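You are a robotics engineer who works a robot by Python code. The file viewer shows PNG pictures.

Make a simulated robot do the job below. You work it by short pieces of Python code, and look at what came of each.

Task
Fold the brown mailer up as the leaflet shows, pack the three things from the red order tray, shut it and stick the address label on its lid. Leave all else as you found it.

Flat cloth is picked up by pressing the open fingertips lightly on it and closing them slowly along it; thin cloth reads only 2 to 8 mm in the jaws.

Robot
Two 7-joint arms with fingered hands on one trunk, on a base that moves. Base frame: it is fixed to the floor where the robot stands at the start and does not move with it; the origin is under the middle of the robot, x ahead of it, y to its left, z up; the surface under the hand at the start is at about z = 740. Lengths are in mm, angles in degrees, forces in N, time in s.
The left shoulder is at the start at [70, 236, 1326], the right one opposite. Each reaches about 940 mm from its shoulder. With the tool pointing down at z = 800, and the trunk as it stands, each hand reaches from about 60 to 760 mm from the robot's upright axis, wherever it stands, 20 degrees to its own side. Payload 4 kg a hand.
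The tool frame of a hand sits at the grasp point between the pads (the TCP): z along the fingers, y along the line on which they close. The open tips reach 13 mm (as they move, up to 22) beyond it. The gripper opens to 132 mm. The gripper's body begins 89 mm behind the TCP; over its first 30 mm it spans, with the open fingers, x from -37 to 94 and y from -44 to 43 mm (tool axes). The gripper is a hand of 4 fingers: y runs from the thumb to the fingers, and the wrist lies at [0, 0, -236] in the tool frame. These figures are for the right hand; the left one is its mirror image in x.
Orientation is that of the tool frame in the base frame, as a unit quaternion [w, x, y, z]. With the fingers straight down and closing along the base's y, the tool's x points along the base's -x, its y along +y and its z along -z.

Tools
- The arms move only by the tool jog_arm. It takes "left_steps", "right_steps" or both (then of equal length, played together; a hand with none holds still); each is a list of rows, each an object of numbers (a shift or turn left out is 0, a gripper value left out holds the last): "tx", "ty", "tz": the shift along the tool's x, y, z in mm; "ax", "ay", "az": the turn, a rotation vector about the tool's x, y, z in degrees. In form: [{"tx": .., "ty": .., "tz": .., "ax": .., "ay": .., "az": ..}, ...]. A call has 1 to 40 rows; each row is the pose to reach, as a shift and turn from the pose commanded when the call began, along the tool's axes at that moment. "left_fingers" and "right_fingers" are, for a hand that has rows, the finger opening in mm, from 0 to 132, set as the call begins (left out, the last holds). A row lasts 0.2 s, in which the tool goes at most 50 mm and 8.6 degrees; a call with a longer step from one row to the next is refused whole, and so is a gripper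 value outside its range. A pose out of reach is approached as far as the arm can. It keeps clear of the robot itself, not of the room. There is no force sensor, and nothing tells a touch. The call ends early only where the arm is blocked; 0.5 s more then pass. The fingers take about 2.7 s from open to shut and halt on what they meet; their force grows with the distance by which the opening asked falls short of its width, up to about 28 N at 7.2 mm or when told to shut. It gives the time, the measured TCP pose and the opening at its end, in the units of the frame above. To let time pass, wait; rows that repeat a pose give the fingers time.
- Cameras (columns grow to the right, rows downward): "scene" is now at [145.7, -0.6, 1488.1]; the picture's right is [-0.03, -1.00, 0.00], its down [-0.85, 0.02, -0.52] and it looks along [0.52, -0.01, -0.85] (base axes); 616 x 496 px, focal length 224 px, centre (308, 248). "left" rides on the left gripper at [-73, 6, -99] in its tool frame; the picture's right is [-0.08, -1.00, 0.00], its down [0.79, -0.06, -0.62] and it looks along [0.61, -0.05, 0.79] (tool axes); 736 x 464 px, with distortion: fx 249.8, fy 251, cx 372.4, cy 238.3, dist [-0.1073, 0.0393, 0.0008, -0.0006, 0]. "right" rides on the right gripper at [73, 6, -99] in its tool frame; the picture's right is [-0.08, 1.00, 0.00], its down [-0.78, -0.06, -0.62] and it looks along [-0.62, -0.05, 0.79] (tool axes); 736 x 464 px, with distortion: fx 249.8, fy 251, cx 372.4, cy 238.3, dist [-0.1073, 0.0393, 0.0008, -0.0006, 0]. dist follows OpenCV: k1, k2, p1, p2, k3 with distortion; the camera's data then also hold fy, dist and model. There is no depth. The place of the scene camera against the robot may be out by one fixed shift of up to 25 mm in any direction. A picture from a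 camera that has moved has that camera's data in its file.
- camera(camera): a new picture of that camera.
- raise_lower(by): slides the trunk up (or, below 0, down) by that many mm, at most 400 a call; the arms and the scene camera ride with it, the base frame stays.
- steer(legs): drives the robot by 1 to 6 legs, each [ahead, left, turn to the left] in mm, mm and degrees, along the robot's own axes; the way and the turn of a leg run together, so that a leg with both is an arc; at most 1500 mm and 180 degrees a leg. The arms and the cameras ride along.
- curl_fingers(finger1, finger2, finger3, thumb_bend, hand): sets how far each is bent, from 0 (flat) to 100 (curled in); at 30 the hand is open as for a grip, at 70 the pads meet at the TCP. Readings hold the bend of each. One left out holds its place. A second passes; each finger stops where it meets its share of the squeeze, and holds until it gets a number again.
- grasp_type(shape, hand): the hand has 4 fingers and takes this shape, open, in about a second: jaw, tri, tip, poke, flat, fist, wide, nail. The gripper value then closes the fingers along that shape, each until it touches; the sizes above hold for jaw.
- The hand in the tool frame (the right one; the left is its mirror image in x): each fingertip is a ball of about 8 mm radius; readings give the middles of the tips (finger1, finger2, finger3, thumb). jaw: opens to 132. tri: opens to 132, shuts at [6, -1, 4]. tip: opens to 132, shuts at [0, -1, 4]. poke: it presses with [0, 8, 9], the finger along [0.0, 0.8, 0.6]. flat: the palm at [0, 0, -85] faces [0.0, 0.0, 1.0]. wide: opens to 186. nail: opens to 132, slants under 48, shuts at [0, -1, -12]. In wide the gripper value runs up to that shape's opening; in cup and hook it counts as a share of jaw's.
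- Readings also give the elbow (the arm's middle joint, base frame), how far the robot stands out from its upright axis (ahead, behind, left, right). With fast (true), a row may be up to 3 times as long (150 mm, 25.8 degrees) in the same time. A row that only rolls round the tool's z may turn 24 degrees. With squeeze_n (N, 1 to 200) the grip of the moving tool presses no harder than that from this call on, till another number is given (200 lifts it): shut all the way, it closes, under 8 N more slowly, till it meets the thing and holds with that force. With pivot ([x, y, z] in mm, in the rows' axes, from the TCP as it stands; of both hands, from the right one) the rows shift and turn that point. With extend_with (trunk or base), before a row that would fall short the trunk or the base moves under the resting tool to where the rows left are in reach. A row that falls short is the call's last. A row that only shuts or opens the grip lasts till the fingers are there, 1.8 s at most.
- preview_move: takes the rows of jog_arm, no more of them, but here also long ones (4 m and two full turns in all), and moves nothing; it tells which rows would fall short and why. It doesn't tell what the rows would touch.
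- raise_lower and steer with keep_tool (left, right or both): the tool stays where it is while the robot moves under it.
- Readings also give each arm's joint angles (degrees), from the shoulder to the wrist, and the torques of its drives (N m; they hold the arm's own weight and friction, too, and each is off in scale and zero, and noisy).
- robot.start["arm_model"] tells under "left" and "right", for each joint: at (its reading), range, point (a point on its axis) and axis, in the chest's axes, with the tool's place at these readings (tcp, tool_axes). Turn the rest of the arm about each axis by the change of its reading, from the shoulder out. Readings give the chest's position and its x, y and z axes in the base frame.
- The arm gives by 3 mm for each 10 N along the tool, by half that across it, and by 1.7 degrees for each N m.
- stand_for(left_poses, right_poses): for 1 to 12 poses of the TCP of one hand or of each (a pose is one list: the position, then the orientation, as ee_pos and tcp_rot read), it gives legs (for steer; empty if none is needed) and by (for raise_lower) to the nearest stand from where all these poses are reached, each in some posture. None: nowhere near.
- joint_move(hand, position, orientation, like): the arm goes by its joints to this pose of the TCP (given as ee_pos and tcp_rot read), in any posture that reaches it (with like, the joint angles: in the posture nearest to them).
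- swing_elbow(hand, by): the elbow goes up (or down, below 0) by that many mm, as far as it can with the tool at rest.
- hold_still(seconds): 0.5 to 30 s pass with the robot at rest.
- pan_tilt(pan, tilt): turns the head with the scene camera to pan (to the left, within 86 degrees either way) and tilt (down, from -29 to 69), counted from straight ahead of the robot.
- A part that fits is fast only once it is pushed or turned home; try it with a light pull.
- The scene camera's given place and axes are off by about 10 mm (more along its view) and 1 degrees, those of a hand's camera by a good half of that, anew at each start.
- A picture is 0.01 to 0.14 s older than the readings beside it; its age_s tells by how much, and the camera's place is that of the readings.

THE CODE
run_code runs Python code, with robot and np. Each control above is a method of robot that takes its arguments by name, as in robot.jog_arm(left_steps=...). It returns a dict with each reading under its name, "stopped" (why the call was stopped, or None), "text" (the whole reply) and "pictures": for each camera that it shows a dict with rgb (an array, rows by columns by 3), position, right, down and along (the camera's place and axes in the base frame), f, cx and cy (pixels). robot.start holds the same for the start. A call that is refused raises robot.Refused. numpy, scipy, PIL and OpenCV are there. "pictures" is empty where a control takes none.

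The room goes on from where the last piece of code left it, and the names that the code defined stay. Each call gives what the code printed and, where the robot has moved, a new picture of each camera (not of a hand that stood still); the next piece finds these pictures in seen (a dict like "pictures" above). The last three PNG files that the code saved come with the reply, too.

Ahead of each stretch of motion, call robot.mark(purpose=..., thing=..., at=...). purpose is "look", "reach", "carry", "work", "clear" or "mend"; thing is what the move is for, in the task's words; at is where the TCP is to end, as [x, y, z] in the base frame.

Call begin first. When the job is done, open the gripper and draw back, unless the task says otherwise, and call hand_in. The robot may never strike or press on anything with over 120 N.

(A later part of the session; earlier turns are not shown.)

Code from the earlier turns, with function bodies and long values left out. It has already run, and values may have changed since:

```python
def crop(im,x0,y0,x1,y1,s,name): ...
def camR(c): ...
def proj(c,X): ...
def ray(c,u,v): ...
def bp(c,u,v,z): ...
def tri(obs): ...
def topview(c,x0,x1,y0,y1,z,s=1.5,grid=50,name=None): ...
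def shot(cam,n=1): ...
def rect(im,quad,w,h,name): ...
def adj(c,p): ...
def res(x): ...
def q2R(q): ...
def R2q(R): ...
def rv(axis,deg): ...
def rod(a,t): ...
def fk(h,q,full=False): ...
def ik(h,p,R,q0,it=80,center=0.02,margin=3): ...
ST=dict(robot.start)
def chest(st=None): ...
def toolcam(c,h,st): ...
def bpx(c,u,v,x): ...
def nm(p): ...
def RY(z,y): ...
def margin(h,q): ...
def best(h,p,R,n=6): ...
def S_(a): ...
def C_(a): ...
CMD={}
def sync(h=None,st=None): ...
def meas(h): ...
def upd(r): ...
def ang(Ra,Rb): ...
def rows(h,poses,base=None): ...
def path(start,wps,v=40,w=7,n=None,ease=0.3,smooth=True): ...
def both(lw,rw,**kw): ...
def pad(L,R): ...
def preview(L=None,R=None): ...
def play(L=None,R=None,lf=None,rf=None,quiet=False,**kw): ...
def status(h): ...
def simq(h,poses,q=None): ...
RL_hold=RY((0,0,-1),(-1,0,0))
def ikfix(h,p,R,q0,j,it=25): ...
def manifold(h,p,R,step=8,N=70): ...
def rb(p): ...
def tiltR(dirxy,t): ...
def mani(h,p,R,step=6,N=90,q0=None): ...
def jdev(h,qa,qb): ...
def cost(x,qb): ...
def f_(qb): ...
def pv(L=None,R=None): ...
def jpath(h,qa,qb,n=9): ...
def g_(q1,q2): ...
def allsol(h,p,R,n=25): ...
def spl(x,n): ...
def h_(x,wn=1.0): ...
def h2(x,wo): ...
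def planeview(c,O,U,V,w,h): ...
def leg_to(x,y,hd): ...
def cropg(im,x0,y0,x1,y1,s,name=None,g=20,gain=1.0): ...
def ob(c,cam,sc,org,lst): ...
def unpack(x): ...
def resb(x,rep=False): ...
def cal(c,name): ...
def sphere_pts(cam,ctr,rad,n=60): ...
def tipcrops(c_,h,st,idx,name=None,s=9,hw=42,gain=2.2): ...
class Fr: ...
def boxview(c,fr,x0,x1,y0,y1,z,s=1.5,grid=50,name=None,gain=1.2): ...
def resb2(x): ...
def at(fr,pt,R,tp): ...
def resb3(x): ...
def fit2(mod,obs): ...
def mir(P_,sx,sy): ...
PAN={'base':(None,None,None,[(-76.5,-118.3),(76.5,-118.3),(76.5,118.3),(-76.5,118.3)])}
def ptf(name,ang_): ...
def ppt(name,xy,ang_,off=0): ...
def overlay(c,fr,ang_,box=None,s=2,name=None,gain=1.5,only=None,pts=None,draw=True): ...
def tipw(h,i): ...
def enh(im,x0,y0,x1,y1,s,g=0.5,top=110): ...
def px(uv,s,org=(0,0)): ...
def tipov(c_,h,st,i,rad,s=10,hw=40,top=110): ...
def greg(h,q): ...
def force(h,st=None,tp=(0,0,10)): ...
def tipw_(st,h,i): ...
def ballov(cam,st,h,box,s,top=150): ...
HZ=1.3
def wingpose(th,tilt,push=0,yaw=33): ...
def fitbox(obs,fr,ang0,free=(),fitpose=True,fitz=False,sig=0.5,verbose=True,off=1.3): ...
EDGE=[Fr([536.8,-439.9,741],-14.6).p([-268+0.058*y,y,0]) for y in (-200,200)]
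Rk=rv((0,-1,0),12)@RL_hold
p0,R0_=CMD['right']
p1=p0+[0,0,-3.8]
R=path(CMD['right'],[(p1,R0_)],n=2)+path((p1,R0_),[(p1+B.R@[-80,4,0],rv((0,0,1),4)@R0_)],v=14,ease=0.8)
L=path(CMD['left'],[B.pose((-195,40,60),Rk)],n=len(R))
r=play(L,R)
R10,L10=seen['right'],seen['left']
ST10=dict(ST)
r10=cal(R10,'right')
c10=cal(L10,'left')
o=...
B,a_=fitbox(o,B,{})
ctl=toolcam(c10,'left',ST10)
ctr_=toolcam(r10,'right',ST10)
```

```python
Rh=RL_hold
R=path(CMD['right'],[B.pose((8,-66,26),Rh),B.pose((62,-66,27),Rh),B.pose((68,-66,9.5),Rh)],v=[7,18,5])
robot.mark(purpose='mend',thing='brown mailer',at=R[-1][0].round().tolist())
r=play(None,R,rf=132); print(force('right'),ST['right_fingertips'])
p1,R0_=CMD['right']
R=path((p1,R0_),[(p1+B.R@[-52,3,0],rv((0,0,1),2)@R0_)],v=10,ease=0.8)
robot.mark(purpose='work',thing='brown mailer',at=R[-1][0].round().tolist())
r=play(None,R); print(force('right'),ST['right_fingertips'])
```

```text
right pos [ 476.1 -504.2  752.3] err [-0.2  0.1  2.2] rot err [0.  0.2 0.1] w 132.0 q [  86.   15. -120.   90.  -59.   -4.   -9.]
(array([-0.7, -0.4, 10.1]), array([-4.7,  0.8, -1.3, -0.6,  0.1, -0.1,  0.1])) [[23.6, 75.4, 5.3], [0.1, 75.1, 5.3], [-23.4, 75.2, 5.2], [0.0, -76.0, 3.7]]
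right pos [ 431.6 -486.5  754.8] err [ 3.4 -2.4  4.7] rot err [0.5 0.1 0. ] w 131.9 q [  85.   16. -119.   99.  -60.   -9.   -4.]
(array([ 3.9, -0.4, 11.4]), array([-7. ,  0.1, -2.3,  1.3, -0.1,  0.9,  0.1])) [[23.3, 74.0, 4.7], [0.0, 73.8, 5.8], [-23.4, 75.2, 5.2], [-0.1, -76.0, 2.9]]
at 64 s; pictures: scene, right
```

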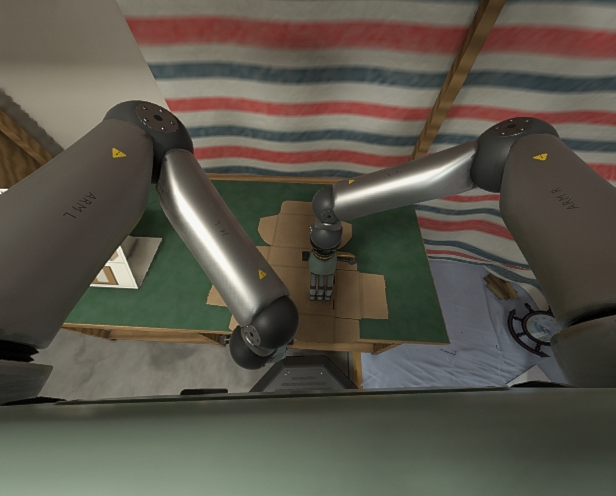

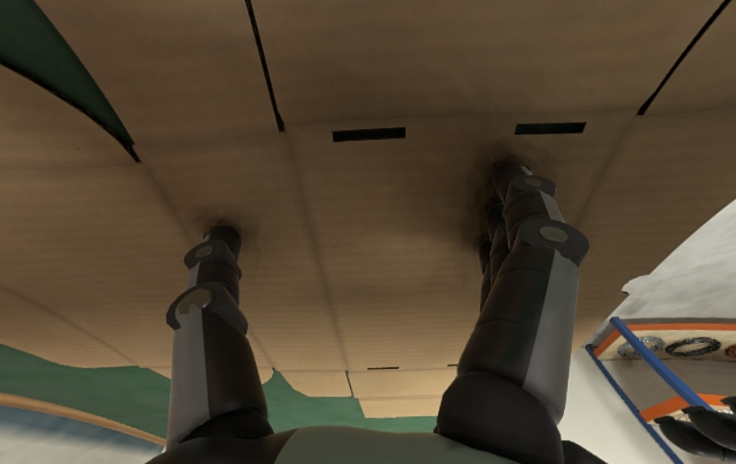

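```python
R11=seen['right']; L11=shot('left'); ST11=dict(ST); r11=cal(R11,'right'); c11=cal(L11,'left')
o=[(r11,'base',(56.6,-112.1),(333,137)),(r11,'base',(24.7,-112.1),(406,133)),(r11,'base',(-24.7,-112.1),(515.5,129.5)),(r11,'base',(-56.6,-112.1),(585,127.5)),(r11,'base',(78.5,-116),(282,131)),(r11,'base',(-78.5,-116),(639,115.5)),(r11,'base',(78.5,116),(347,372))]
B,a_=fitbox(o,Fr(B.p([-35,0,0]),B.hd),{}); print(B.o,B.hd)
print([B.inv(e) for e in EDGE],B.inv(meas('right')[0]),B.inv(np.r_[ST['robot x, y, heading'][:2],0]),B.inv(meas('left')[0]))
overlay(c11,B,{},box=(280,0,736,400),s=3,name='a.png',gain=1.7);
# capsule model of a hand (right hand; left mirrored in x): per digit tip, DIP, PIP, MCP in (y,z)
FJ={12:[(14.5,5.1),(29.7,-10.9),(42.4,-42.9),(27,-92)],104:[(60,5),(65.9,-17),(61.4,-51.3),(27,-92)],132:[(74,5),(67.8,-20),(56.3,-53.7),(27,-92)]}
TJ={12:[(-15.2,3.1),(-26.3,-15.4),(-47.5,-42.2),(-30,-92)],104:[(-60,3.6),(-66.2,-15.3),(-64.5,-50),(-30,-92)],132:[(-75.5,4.3),(-69.7,-20.4),(-56.9,-49.8),(-30,-92)]}
FH=[(-8,-8),(14.5,-11.8),(37.4,-38.5),(27,-92)]; TO=[(-95.5,-8.3),(-86.3,-21.1),(-65.4,-48.3),(-30,-92)]
def lerpd(T_,w):
    ks=sorted(T_); A_=np.array([T_[k] for k in ks],float); return np.array([[np.interp(w,ks,A_[:,i,j]) for j in range(2)] for i in range(4)])
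def handpts(h,w=None,fj=None,tj=None):
    fj=lerpd(FJ,w) if fj is None else np.array(fj,float); tj=lerpd(TJ,w) if tj is None else np.array(tj,float); out=[]; m_=1 if h=='right' else -1
    for nm_,x,J,rr in (('f1',23,fj,(7.8,9,10.5,12)),('f2',0,fj,(7.8,9,10.5,12)),('f3',-23,fj,(7.8,9,10.5,12)),('th',0,tj,(9.5,10.5,12,13))):
        for i in range(3):
            for u in np.linspace(0,1,5)[:-1]:
                q=J[i]*(1-u)+J[i+1]*u; out.append((nm_+'.'+str(i)+('' if (u or i) else 'tip'),m_*x,q[0],q[1],rr[i]*(1-u)+rr[i+1]*u))
    for z in (-105,-125):
        for x in (-22,0,22):
            for y in (-28,0,28): out.append(('body',x,y,z,17))
    for z in (-150,-175,-200,-236): out.append(('wrist',0,0,z,45 if z>-200 else 52))
    out+=[('cam',m_*78,6,-103,18),('cam',m_*55,6,-120,10),('block',-m_*50,0,-150,20)]
    return [o_[0] for o_ in out],np.array([o_[1:] for o_ in out],float)
def polyd(Q,V):
    V=np.array(V,float); W=np.roll(V,-1,0); d=W-V
    t=np.clip(((Q[:,None]-V)*d).sum(-1)/(d*d).sum(-1),0,1); dist=np.linalg.norm(Q[:,None]-V-t[...,None]*d,axis=-1).min(1)
    cr=d[:,0]*(Q[:,None,1]-V[:,1])-d[:,1]*(Q[:,None,0]-V[:,0]); ins=(cr>=0).all(1)|(cr<=0).all(1)
    return np.where(ins,0,dist)
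def clear(hp,pose_,ang_,fr=None,thr=8,edge=None,skip=()):
    fr=fr or B; names,Q=hp; p,Rm=fr.ipose(pose_); W=p+Q[:,:3]@Rm.T; out=[]
    for k in PAN:
        if k in skip: continue
        Rp,tp=ptf(k,ang_); Lq=(W-tp)@Rp; d=np.hypot(polyd(Lq[:,:2],PAN[k][3]),Lq[:,2]-HZ)-1.3-Q[:,3]; i=d.argmin()
        if d[i]<thr: out.append(f"{k}:{names[i]} {d[i]:.0f}{'+' if Lq[i,2]>HZ else '-'}")
    e0,e1=[fr.inv(e) for e in EDGE]; xe=e0[0]+(W[:,1]-e0[1])*(e1[0]-e0[0])/(e1[1]-e0[1])
    d=np.hypot(np.maximum(xe-W[:,0],0),np.maximum(W[:,2],0))-Q[:,3]; i=d.argmin()
    if d[i]<thr: out.append(f"table:{names[i]} {d[i]:.0f}")
    return ', '.join(out)
def handdist(hpa,pa,hpb,pb):
    A_=pa[0]+hpa[1][:,:3]@pa[1].T; B_=pb[0]+hpb[1][:,:3]@pb[1].T; d=np.linalg.norm(A_[:,None]-B_,axis=-1)-hpa[1][:,3][:,None]-hpb[1][:,3]
    i,j=np.unravel_index(d.argmin(),d.shape); return f"{hpa[0][i]}/{hpb[0][j]} {d[i,j]:.0f}"
```

```text
shift [6.91, 1.42, -0.1, 0.0] {} res [ 0.1 -0.1 -0.6 -0.2  0.1 -0.1 -0.8  0.2  0.7  0.8  0.5 -0.2 -0.6 -1.2]
[ 408.2 -408.6  740.6] -19.606070490270596
[array([-129.4, -209.9,    0.4]), array([-141.2,  190.6,    0.4])] [ 48.2 -65.5  14.2] [-399.6  -50.2 -740.6] [-155.5   40.2   61.8]
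at 64 s; pictures: a.png
```

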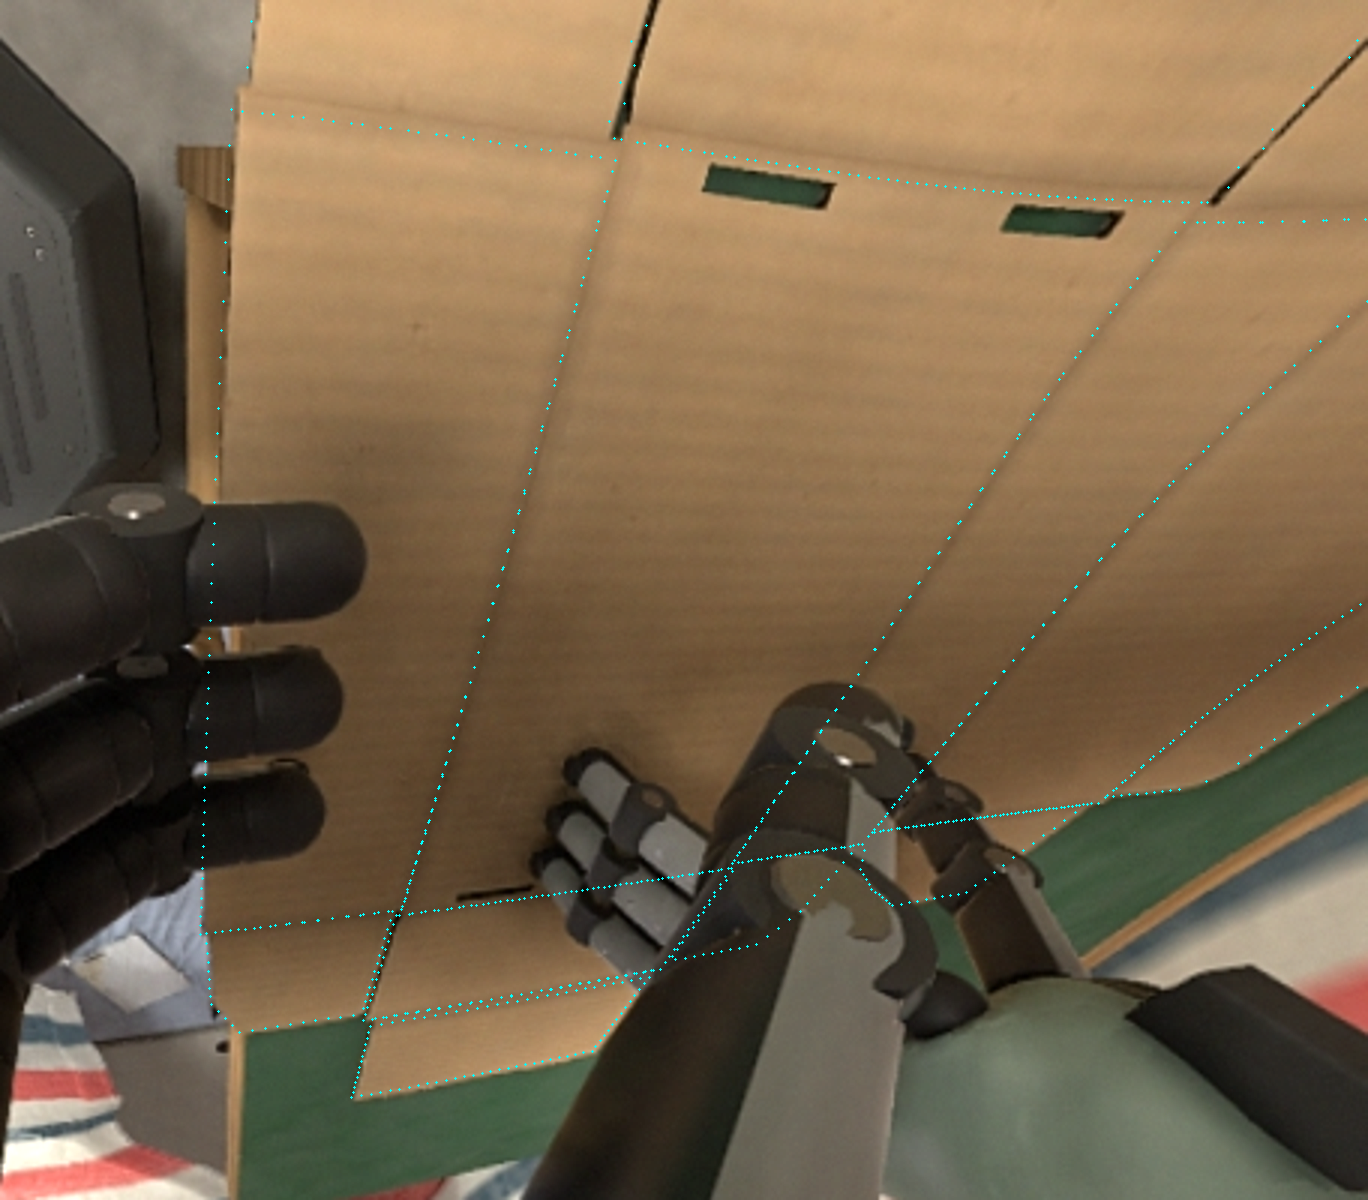

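```python
FT=np.array([0,-8,-8.])
def Rk_(t): return rv((0,-1,0),t)@RL_hold
YH=28
def fpose(th,rho,t):
    d=np.array([-C_(th),0,S_(th)]); n_=np.array([-S_(th),0,-C_(th)])
    return at(B,np.array([-76.5,YH,HZ])+rho*d+9.1*n_,Rk_(t),FT)
hpL=handpts('left',fj=FH,tj=TO); hpR=handpts('right',132)
La=path(CMD['left'],[at(B,(-166,YH,25),Rk_(17),FT),at(B,(-165,YH,-7),Rk_(17),FT),at(B,(-158,YH,-11.5),Rk_(17),FT),at(B,(-147,YH,-11.5),Rk_(17),FT)],v=[16,10,6,5])
for P_ in La: print(B.ipose(P_)[0],clear(hpL,P_,{},thr=5))
sw=[(2,70,17),(7,69.5,17),(13,67,16),(21,64,15),(30,62,14),(40,62,12),(50,62,10),(60,62,8),(70,62,6),(80,62,4),(90,62,2),(99,62,0),(106,62,0),(111,62,0),(113,62,0)]
Lb=[fpose(*a) for a in sw]
for a,P_ in zip(sw,Lb): print(a,B.ipose(P_)[0],clear(hpL,P_,{'front':a[0]},thr=5),handdist(hpL,P_,hpR,CMD['right']),clear(hpR,CMD['right'],{'front':a[0]},thr=10,skip=['base','back']))
print(pv(La+Lb),simq('left',La+Lb))
```

```text
[-160.2   35.3   49.5] 
[-165.4   32.    38. ] 
[-169.6   29.3   26.2] 
[-171.3   28.    14.9] 
[-171.2   27.9    3.8] 
[-171.    27.9   -6.7] front:f1.0tip 5+
[-170.6   28.   -14.8] 
[-168.6   28.   -19.4] base:th.0tip 5+, front:th.0tip 4+
[-163.2   28.   -21.5] base:th.0tip 2+, front:th.0tip 2+, table:th.0tip 5
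[-159.1   28.   -21.5] base:th.0tip 2+, front:th.0tip 4+, table:th.0tip 5
[-155.5   28.   -21.5] base:th.0tip 2+, front:f1.0tip 4-, table:th.0tip 5
[-152.3   28.   -21.5] base:th.0tip 2+, front:f1.0tip 4-, table:f1.0tip 2
(2, 70, 17) [-152.1   28.   -15.3] front:f1.0tip -0-, table:f1.0tip 2 th.0tip/f3.0 63 table:th.0tip -4
(7, 69.5, 17) [-151.9   28.    -9.3] front:f1.0tip 0-, table:f1.0tip 2 th.0tip/f3.0 63 table:th.0tip -4
(13, 67, 16) [-149.3   28.    -2.4] front:f1.0tip -0-, table:f1.0tip 2 th.0tip/f3.1 62 table:th.0tip -4
(21, 64, 15) [-145.2   28.     5.9] front:f1.0tip 0- th.0tip/f3.1 60 table:th.0tip -4
(30, 62, 14) [-140.6   28.    14.7] front:f1.0tip -0- th.0tip/f3.1 59 table:th.0tip -4
(40, 62, 12) [-136.    28.    24.7] front:f1.0tip 0- th.0tip/f3.1 57 table:th.0tip -4
(50, 62, 10) [-129.8   28.    33.7] front:f1.0tip 0- th.0tip/f3.1 55 table:th.0tip -4
(60, 62, 8) [-122.2   28.    41.4] front:f1.0tip -0- th.0tip/f3.2 53 table:th.0tip -4
(70, 62, 6) [-113.4   28.    47.7] front:f2.0tip -0- th.0tip/f3.2 52 table:th.0tip -4
(80, 62, 4) [-103.7   28.    52.2] front:f1.0tip 0- th.0/f3.2 51 table:th.0tip -4
(90, 62, 2) [-93.3  28.   55. ] front:f1.0tip 0- th.1/f3.2 50 table:th.0tip -4
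(99, 62, 0) [-83.8  28.   56. ] front:f1.0tip 0- th.1/f3.2 49 table:th.0tip -4
(106, 62, 0) [-76.2  28.   55.4] front:f1.0tip 0- th.2/body 48 table:th.0tip -4
(111, 62, 0) [-70.8  28.   54.4] front:f1.0tip 0- wrist/wrist 44 table:th.0tip -4
(113, 62, 0) [-68.7  28.   53.9] front:f1.0tip 0- wrist/wrist 42 table:th.0tip -4
left hand would fall short: row 3, 4, 5, 6, 7, 8, 9 (row 3: the arm would meet the robot's body; short by 13.0 mm and 1.0 degrees; another posture of the arm reaches the last pose; with extend_with the robot looks for a place from which the rows are in reach) (array([  87.,   13., -117.,  119.,  -66.,  -16.,    7.]), 6)
at 64 s; pictures: scene
```

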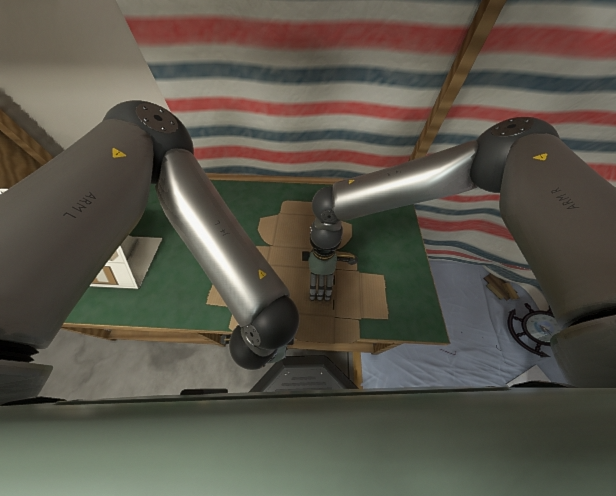

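```python
for yh,t_,xo in [(28,17,-165),(45,17,-165),(60,17,-165),(28,15,-163),(45,15,-163),(28,13,-163),(80,17,-165)]:
    La=path(CMD['left'],[at(B,(xo,yh,20),Rk_(t_-3),FT),at(B,(xo,yh,-7),Rk_(t_),FT),at(B,(-158,yh,-11.5),Rk_(t_),FT),at(B,(-147,yh,-11.5),Rk_(t_),FT)],v=[16,10,6,5])
    print(yh,t_,xo,pv(La)[:150])
```

```text
28 17 -165 every row is in reach
45 17 -165 every row is in reach
60 17 -165 every row is in reach
28 15 -163 every row is in reach
45 15 -163 every row is in reach
28 13 -163 every row is in reach
80 17 -165 every row is in reach
at 64 s; pictures: scene
```

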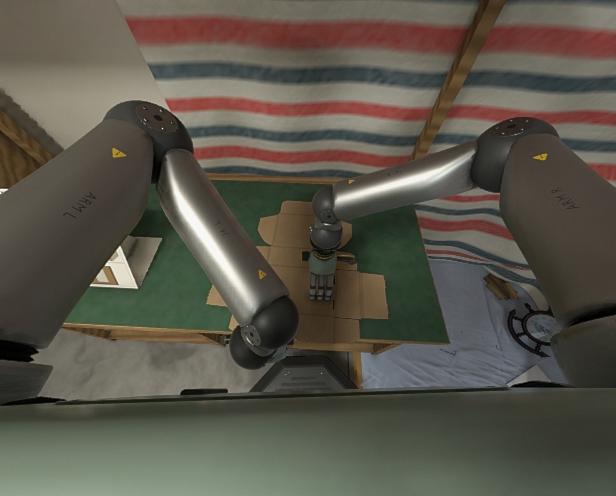

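```python
YH=35
La=path(CMD['left'],[at(B,(-165,YH,20),Rk_(14),FT),at(B,(-165,YH,-7),Rk_(17),FT),at(B,(-158,YH,-12),Rk_(17.5),FT),at(B,(-147,YH,-12),Rk_(17.5),FT)],v=[16,10,6,5])
print(pv(La))
robot.mark(purpose='reach',thing='brown mailer',at=La[-1][0].round().tolist())
r=play(La); print(force('left'),[B.inv(tipw('left',i)) for i in range(4)])
```

```text
every row is in reach
left pos [ 275.2 -323.   720.1] err [-1.3  1.6  1.5] rot err [-0.1  0.4  0.1] w 76.6 q [  76.   -5. -137.  125.  -71.  -51.   39.]
(array([-2.4, -1.3,  0.2]), array([-0.2,  0.5, -1. , -0.7, -0.9, -0.5, -0. ])) [array([-148.7,   58.3,  -11.4]), array([-148.7,   35.8,   -9.9]), array([-148.8,   13.7,  -10.1]), array([-64.8,  35.8,  15.7])]
at 67 s; pictures: scene, left
```

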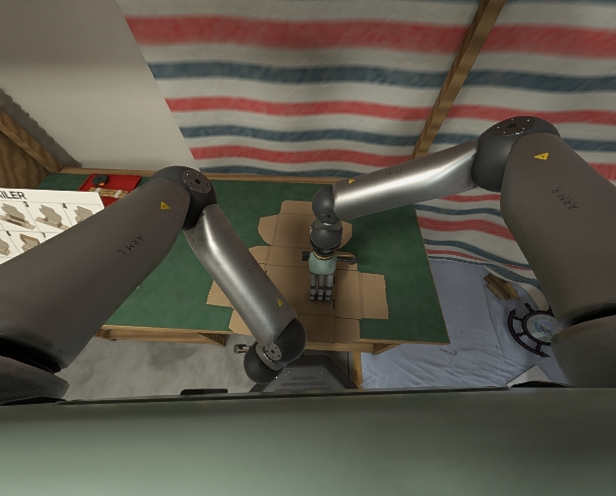

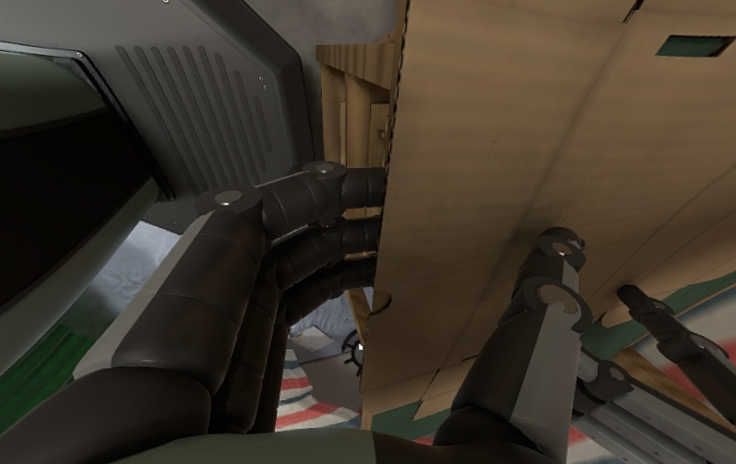

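```python
sw=[(0,68.5,17.5),(5,68,17),(12,66,16),(21,63,15),(30,61,14),(40,61,12),(50,61,10),(60,61,8),(70,61,6),(80,61,4),(90,61,2),(99,61,0),(106,61,0),(111,61,0),(113,61,0)]
Lb=[fpose(*a) for a in sw]
print(pv(Lb))
robot.mark(purpose='work',thing='brown mailer',at=Lb[-1][0].round().tolist())
r=play(Lb); print(force('left'),force('right'),[B.inv(tipw('left',i)) for i in range(4)])
```

```text
every row is in reach
left pos [ 354.1 -349.7  794.9] err [-0.8  2.8  1.3] rot err [ 0.1  0.5 -0.2] w 76.3 q [  92.   12. -122.  121.  -61.  -14.    8.]
(array([-4.4, -0.8, -0.8]), array([ 2. ,  1.4,  0.5, -1.6, -0.6, -1.1, -0. ])) (array([ 3.7, -0.1, 11.1]), array([-6.8, -0.5, -2.5,  1.4, -0.3,  0.7, -0.1])) [array([-62.2,  59.5,  63.7]), array([-62.5,  37. ,  62.9]), array([-63.5,  14.4,  62.6]), array([25.2, 36.6, 61.8])]
at 71 s; pictures: scene, left
```

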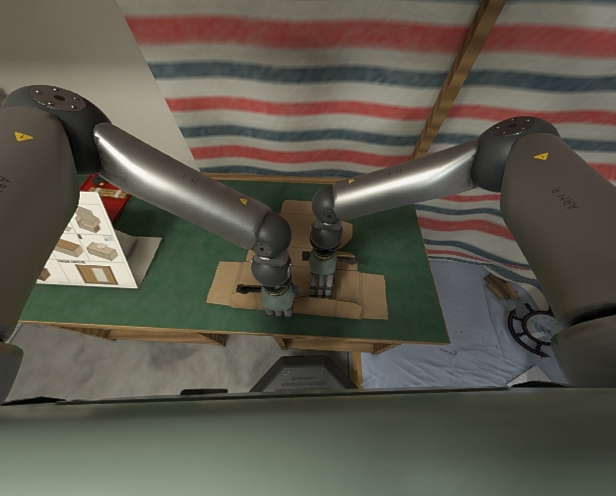

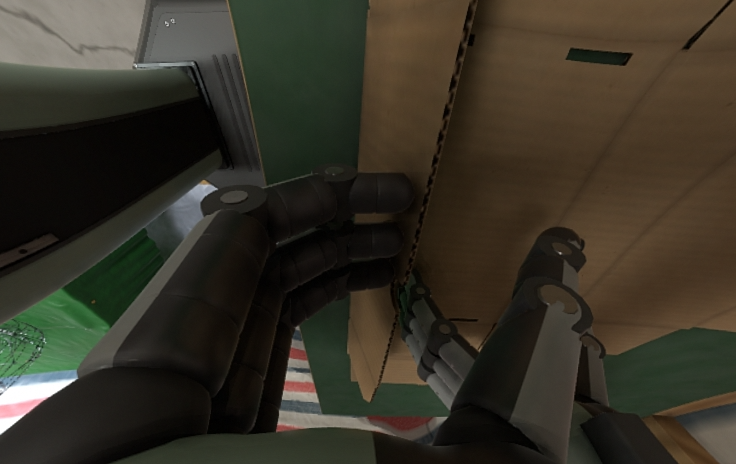

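```python
L=path(CMD['left'],[B.pose((-84,30,63),Rk_(0))],n=6)
robot.mark(purpose='reach',thing='brown mailer',at=L[-1][0].round().tolist())
r=play(L,lf=74); print(force('left'),ST['left_fingertips'])
```

```text
left pos [ 337.  -350.3  804.8] err [-2.1  1.9  1.2] rot err [-0.   0.3 -0.2] w 62.9 q [  92.   12. -121.  124.  -63.  -14.   12.]
(array([-2.4, -0.6,  0.5]), array([ 0.6,  1.2,  0.2, -0.9, -0.4, -0.5, -0. ])) [[-23.7, -2.0, -4.8], [-0.1, -2.2, -4.7], [22.9, -1.4, -4.3], [-0.5, -87.3, -4.1]]
at 73 s; pictures: scene, left
```

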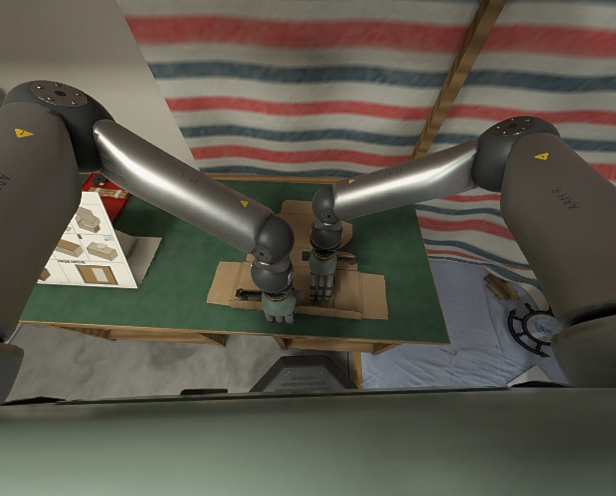

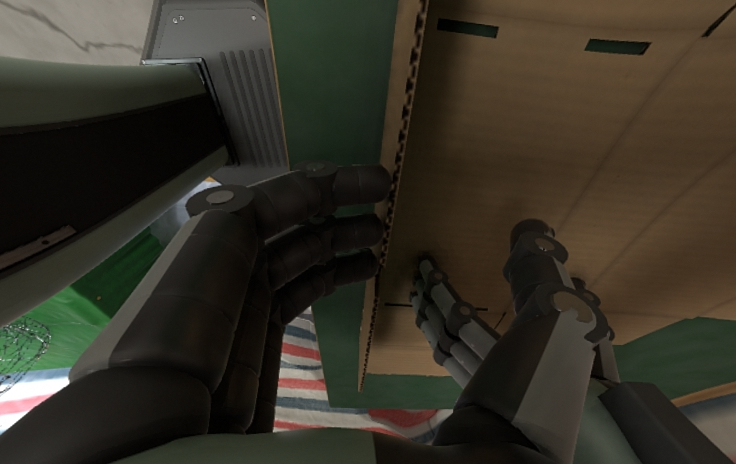

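```python
L=path(CMD['left'],[B.pose((-88,30,63),Rk_(0))],n=3)
r=play(L,lf=90); print(force('left'),ST['left_fingertips'],ST['left_bend'])
```

```text
left pos [ 334.3 -350.   804.4] err [-1.1  0.8  0.8] rot err [-0.   0.3 -0.2] w 68.3 q [  92.   11. -121.  124.  -63.  -15.   13.]
(array([-0.3, -1.1,  1.1]), array([-0.4,  0.4, -0.3, -0.5, -0.4,  0.1, -0.1])) [[-21.7, 34.3, 4.6], [-0.3, 38.8, 5.3], [23.0, 30.0, 5.7], [0.1, -58.1, 3.4]] [54.0, 51.0, 57.0, 44.0]
at 77 s; pictures: scene, left
```

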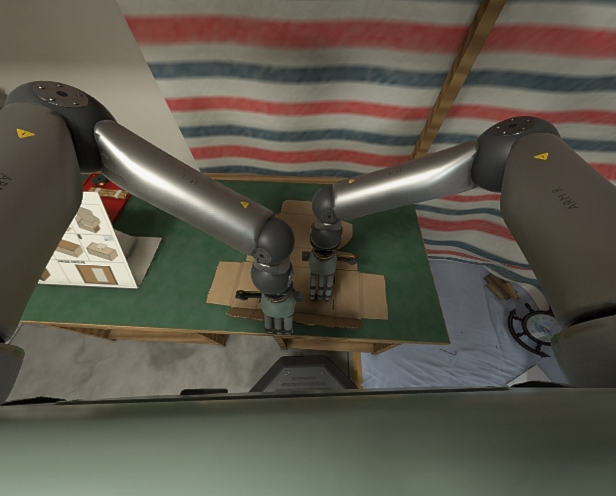

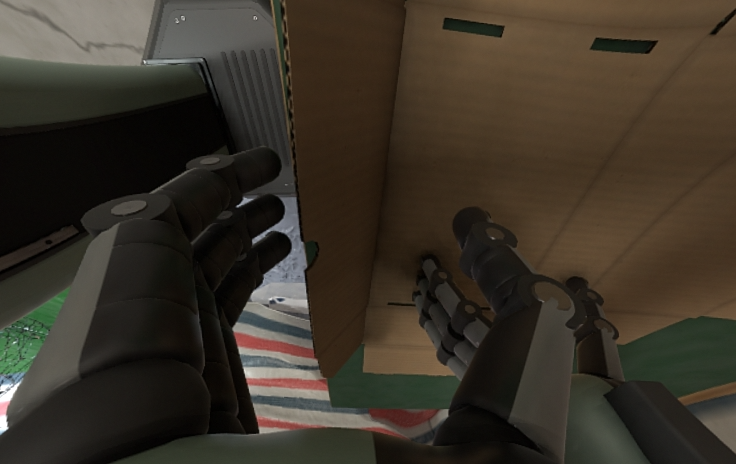

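```python
L12=seen['left']; R12=shot('right'); L12b=shot('left'); ST12=dict(ST); c12=cal(L12b,'left'); r12=cal(R12,'right')
overlay(c12,B,{'front':55},box=(150,0,736,420),s=2,name='a.png',gain=1.9)
overlay(r12,B,{'front':55},s=2,name='b.png',gain=1.9);
```

```text
at 77 s; pictures: a.png, b.png
```

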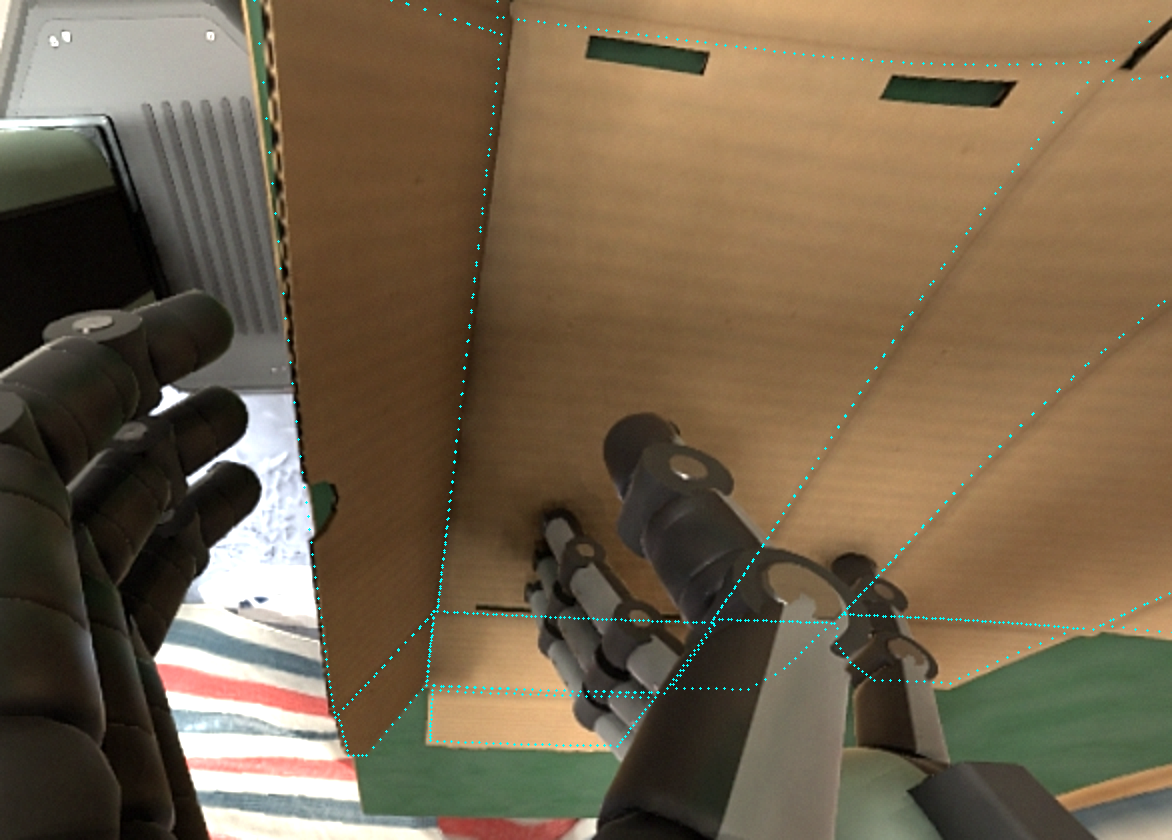

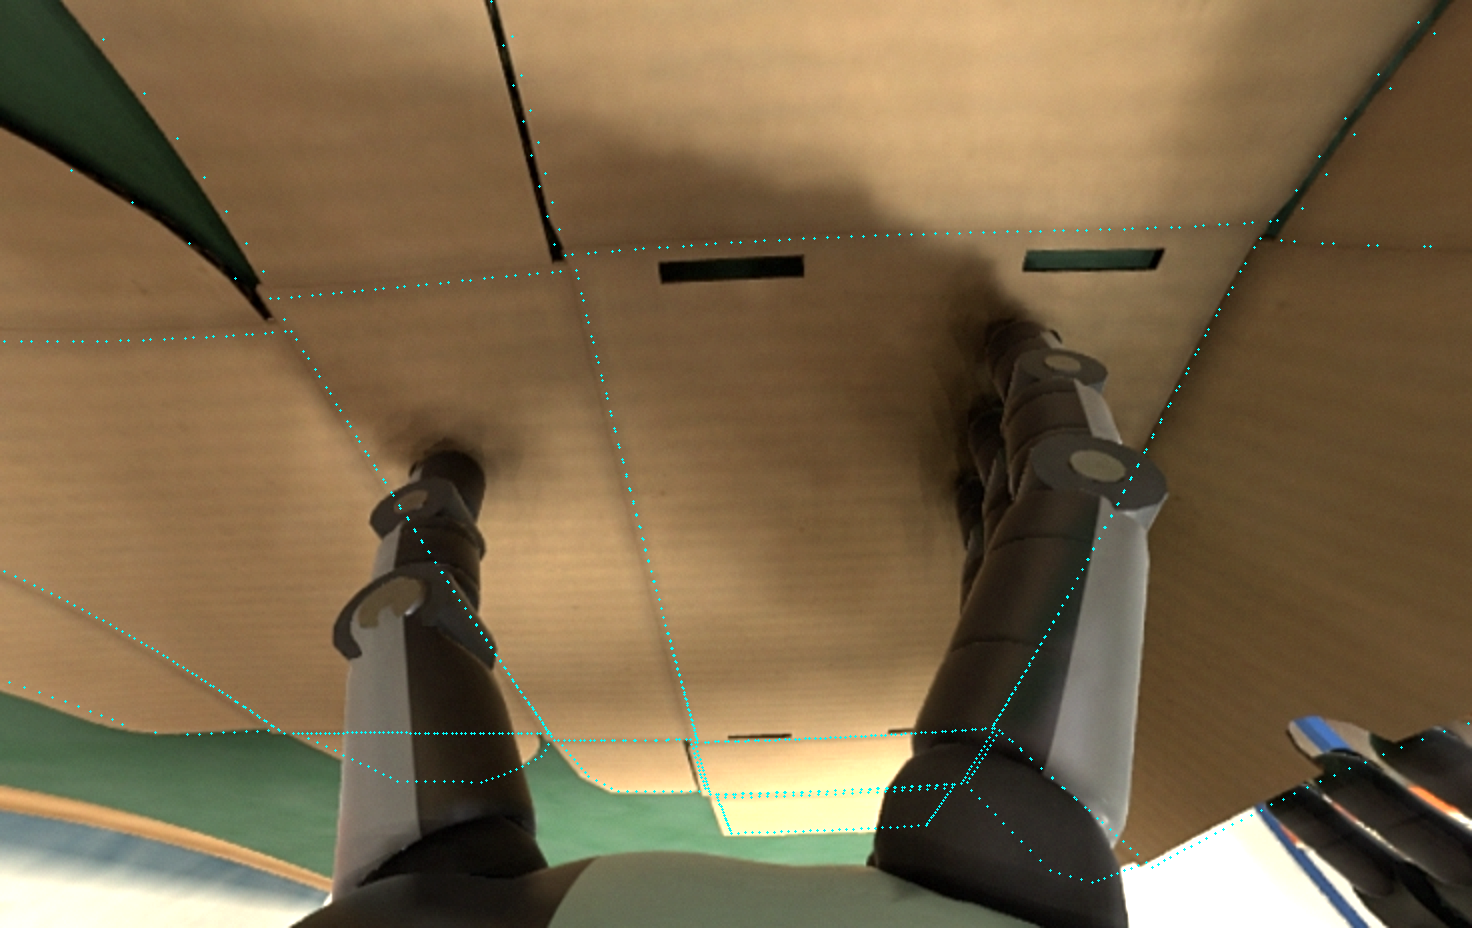

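```python
Lx=shot('left'); ctl=toolcam(cal(Lx,'left'),'left',ST)
cropg(Lx['rgb'],150,120,600,340,3,'a.png',gain=2.5)
for n_,uv,x in [('f1',(150+193/2,330/2),-23),('f2',(150+215/2,420/2),0),('f3',(150+232/2,492/2),23),('th',(150+645/2,455/2),0)]: print(n_,bpx(ctl,*uv,x))
print(np.abs(Lx['rgb'].astype(int)-L12['rgb']).mean())
```

```text
f1 [-23.   52.9   3.9]
f2 [ 0.  51.9  3.3]
f3 [23.  51.7  3.2]
th [  0.  -56.4   1.3]
3.8348345358570715
at 77 s; pictures: a.png
```

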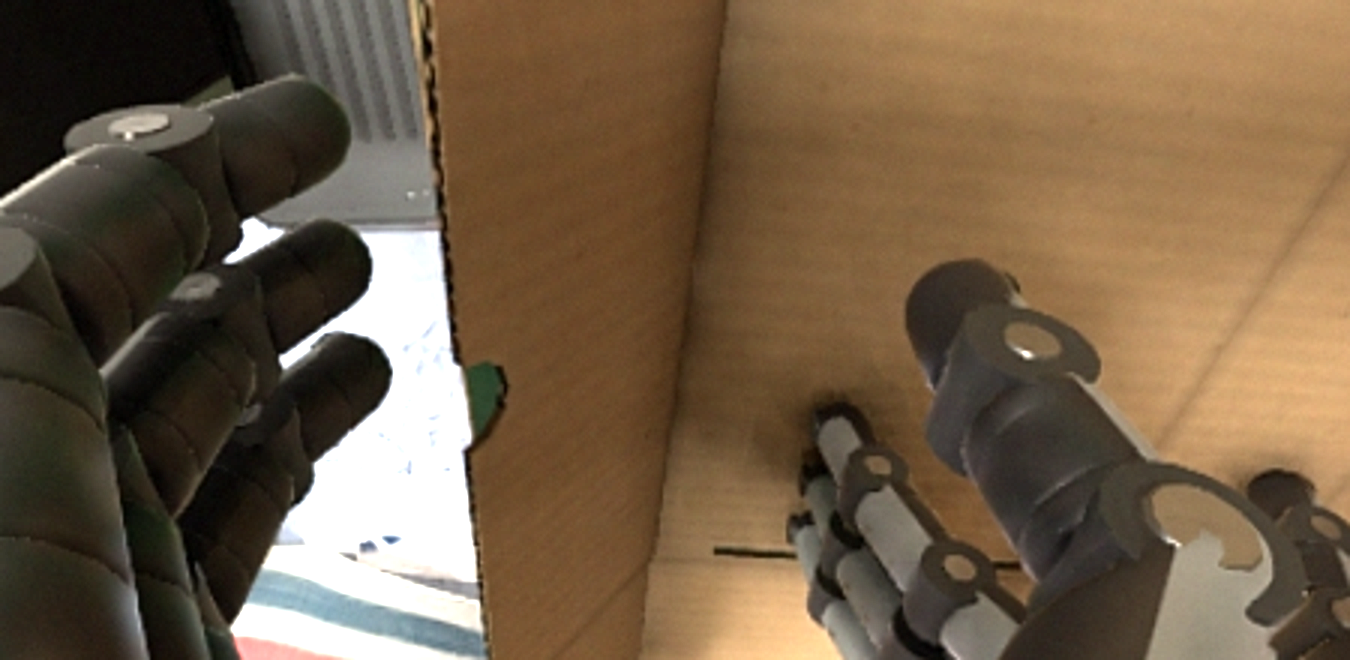

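```python
FT=np.array([0,52.5,4.5]); YH=45
hpL=handpts('left',90)
ths=[50,56,64,73,82,91,100,108,115,121,127,133,139,144,148,150,150,150,150,150]
La=path(CMD['left'],[fpose(47,62,0)],v=9,ease=0)
Lb=[fpose(t_,62,0) for t_ in ths]
Lc=[fpose(t_,62,0) for t_ in (146,138,127,114,101,88,76,67,62)]
L=La+Lb+Lc
def RRside(t,yaw=0,roll=0):
    R_=tiltR((S_(yaw),C_(yaw)),t); return R_@rv((0,0,1),roll)
k0=len(La)+8
R=[CMD['right']]*k0+path(CMD['right'],[B.pose((75,-85,45),RL_hold),B.pose((110,-170,85),rv((0,0,1),-25)@RL_hold),B.pose((135,-250,110),RRside(45,10))],v=[24,34,40],w=8,ease=0.1)
print(len(L),len(R)); L,R=pad(L,R); hpR=handpts('right',132)
for i,(a,b) in enumerate(zip(L,R)):
    j=i-len(La); th_=55 if j<1 else (ths[j] if j<len(ths) else 90)
    if j<len(ths): print(i,th_,clear(hpL,a,{'front':th_},thr=4),'|',clear(hpR,b,{'front':th_},thr=8,skip=['base','back']),'|',handdist(hpL,a,hpR,b))
print(pv(L,R),simq('right',R[k0:]))
```

```text
33 29
0 55  | table:th.0tip -4 | th.2/body 57
1 55  | table:th.0tip -4 | wrist/wrist 57
2 55  | table:th.0tip -4 | wrist/wrist 57
3 55 front:f1.1 3- | table:th.0tip -4 | wrist/wrist 56
4 55 front:f1.0 1- | table:th.0tip -4 | wrist/wrist 55
5 56 front:f1.0 -4- | table:th.0tip -4 | wrist/wrist 52
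6 64 front:f1.0 -2- | table:th.0tip -4 | body/block 46
7 73 front:f1.0 1- | table:th.0tip -4 | body/block 39
8 82 front:f1.0tip 1- | table:th.0tip -4 | body/block 31
9 91 front:f1.0tip 1- | table:th.0tip -4 | body/block 24
10 100 front:f1.0tip 0- | table:th.0tip -4 | body/block 17
11 108 front:f1.0tip 0- | table:th.0tip -4 | block/wrist 11
12 115 front:f1.0tip 0- |  | body/block 18
13 121 front:f1.0tip 0- |  | body/block 30
14 127 front:f1.0tip 0- |  | block/block 49
15 133 front:f1.0tip 0- |  | block/body 74
16 139 front:f1.0tip -0- |  | block/body 102
17 144 front:f1.0tip -0- |  | block/f3.2 115
18 148 front:f1.0tip -0- |  | block/f3.2 125
19 150 front:f1.0tip -0- |  | block/f3.1 134
20 150 front:f1.0tip -0- |  | block/f3.0 142
21 150 front:f1.0tip -0- |  | block/f3.0tip 149
22 150 front:f1.0tip -0- |  | block/f3.0tip 157
23 150 front:f1.0tip -0- |  | block/f2.0tip 165
every row is in reach (array([ 55.,  70., -77., 100., -42.,  20.,  43.]), 16)
at 77 s; pictures: scene, left
```

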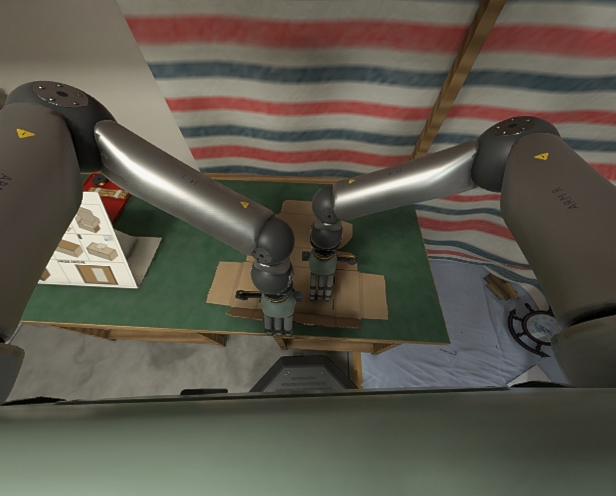

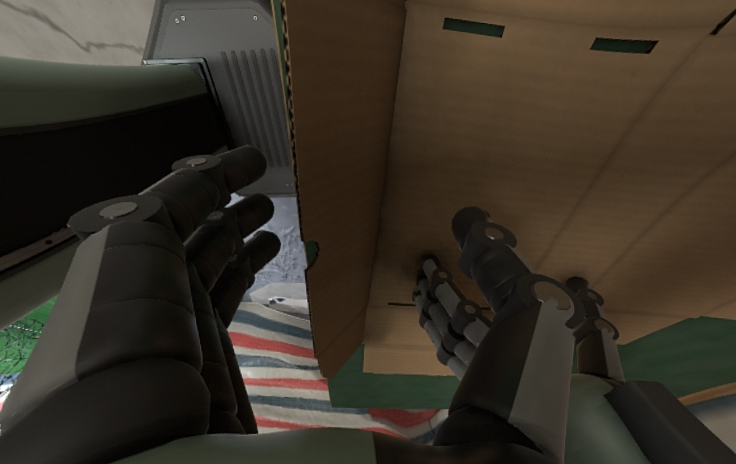

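```python
YH=58
La=path(CMD['left'],[fpose(47,62,0)],v=11,ease=0)
Lb=[fpose(t_,62,0) for t_ in ths]; Lc=[]
for t_,y_ in zip((146,138,127,114,101,88,76,67,62),np.linspace(58,25,9)):
    YH=y_ if t_<100 else 58; Lc.append(fpose(t_,62,0))
Lc=Lc[:5]+path(Lc[4],[at(B,(-100,45,60),Rk_(0),FT),at(B,(-126,25,56),Rk_(0),FT)],v=13,ease=0.3)
L=La+Lb+Lc; k0=len(La)+8
R=[CMD['right']]*k0+path(CMD['right'],[B.pose((75,-85,45),RL_hold),B.pose((110,-170,85),rv((0,0,1),-25)@RL_hold),B.pose((135,-250,110),RRside(45,10))],v=[24,34,40],w=8,ease=0.1)
print(len(L),len(R),pv(L,R))
robot.mark(purpose='work',thing='brown mailer',at=L[-1][0].round().tolist())
r=play(L,R); print(force('left'),ST['left_fingertips'])
```

```text
35 29 every row is in reach
left pos [ 346.6 -358.9  802.1] err [-0.7  1.5  1. ] rot err [ 0.1  0.4 -0. ] w 89.5 q [  91.   11. -121.  121.  -63.  -14.   10.]
right pos [ 451.9 -690.6  850.8] err [ 0.4 -1.2  0.2] rot err [-0.   0.   0.2] w 131.5 q [  73.   71. -101.  101.  -32.   22.   47.]
(array([-0.3, -1.6, -0.2]), array([-0.1,  1.1, -0.4, -0. , -0.5,  0. , -0. ])) [[-23.7, 53.5, 5.0], [0.6, 51.7, 5.1], [22.2, 54.2, 5.2], [0.2, -54.6, 3.7]]
at 85 s; pictures: scene, right, left
```

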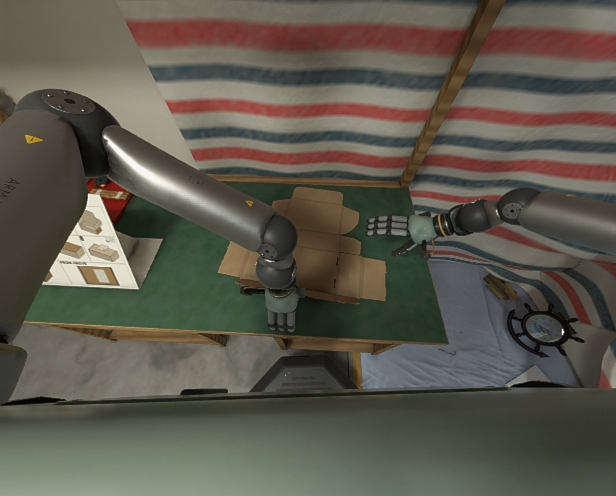

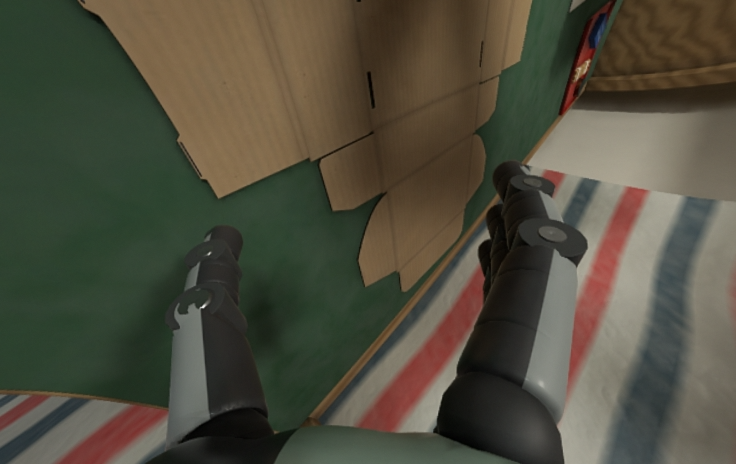

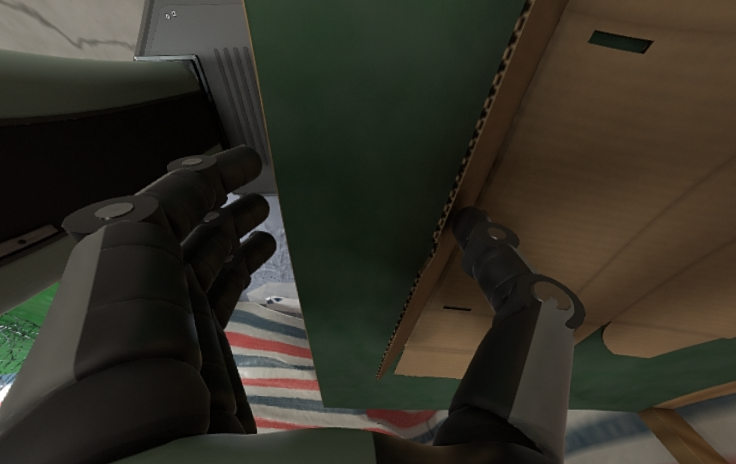

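```python
R13,L13,S13=seen['right'],seen['left'],seen['scene']; ST13=dict(ST); r13=cal(R13,'right'); c13=cal(L13,'left'); s13=cal(S13,'scene')
cropg(R13['rgb'],150,0,550,310,4,'a.png',gain=1.6)
cropg(L13['rgb'],340,0,736,400,3,'b.png',gain=2.2);
```

```text
at 85 s; pictures: a.png, b.png
```

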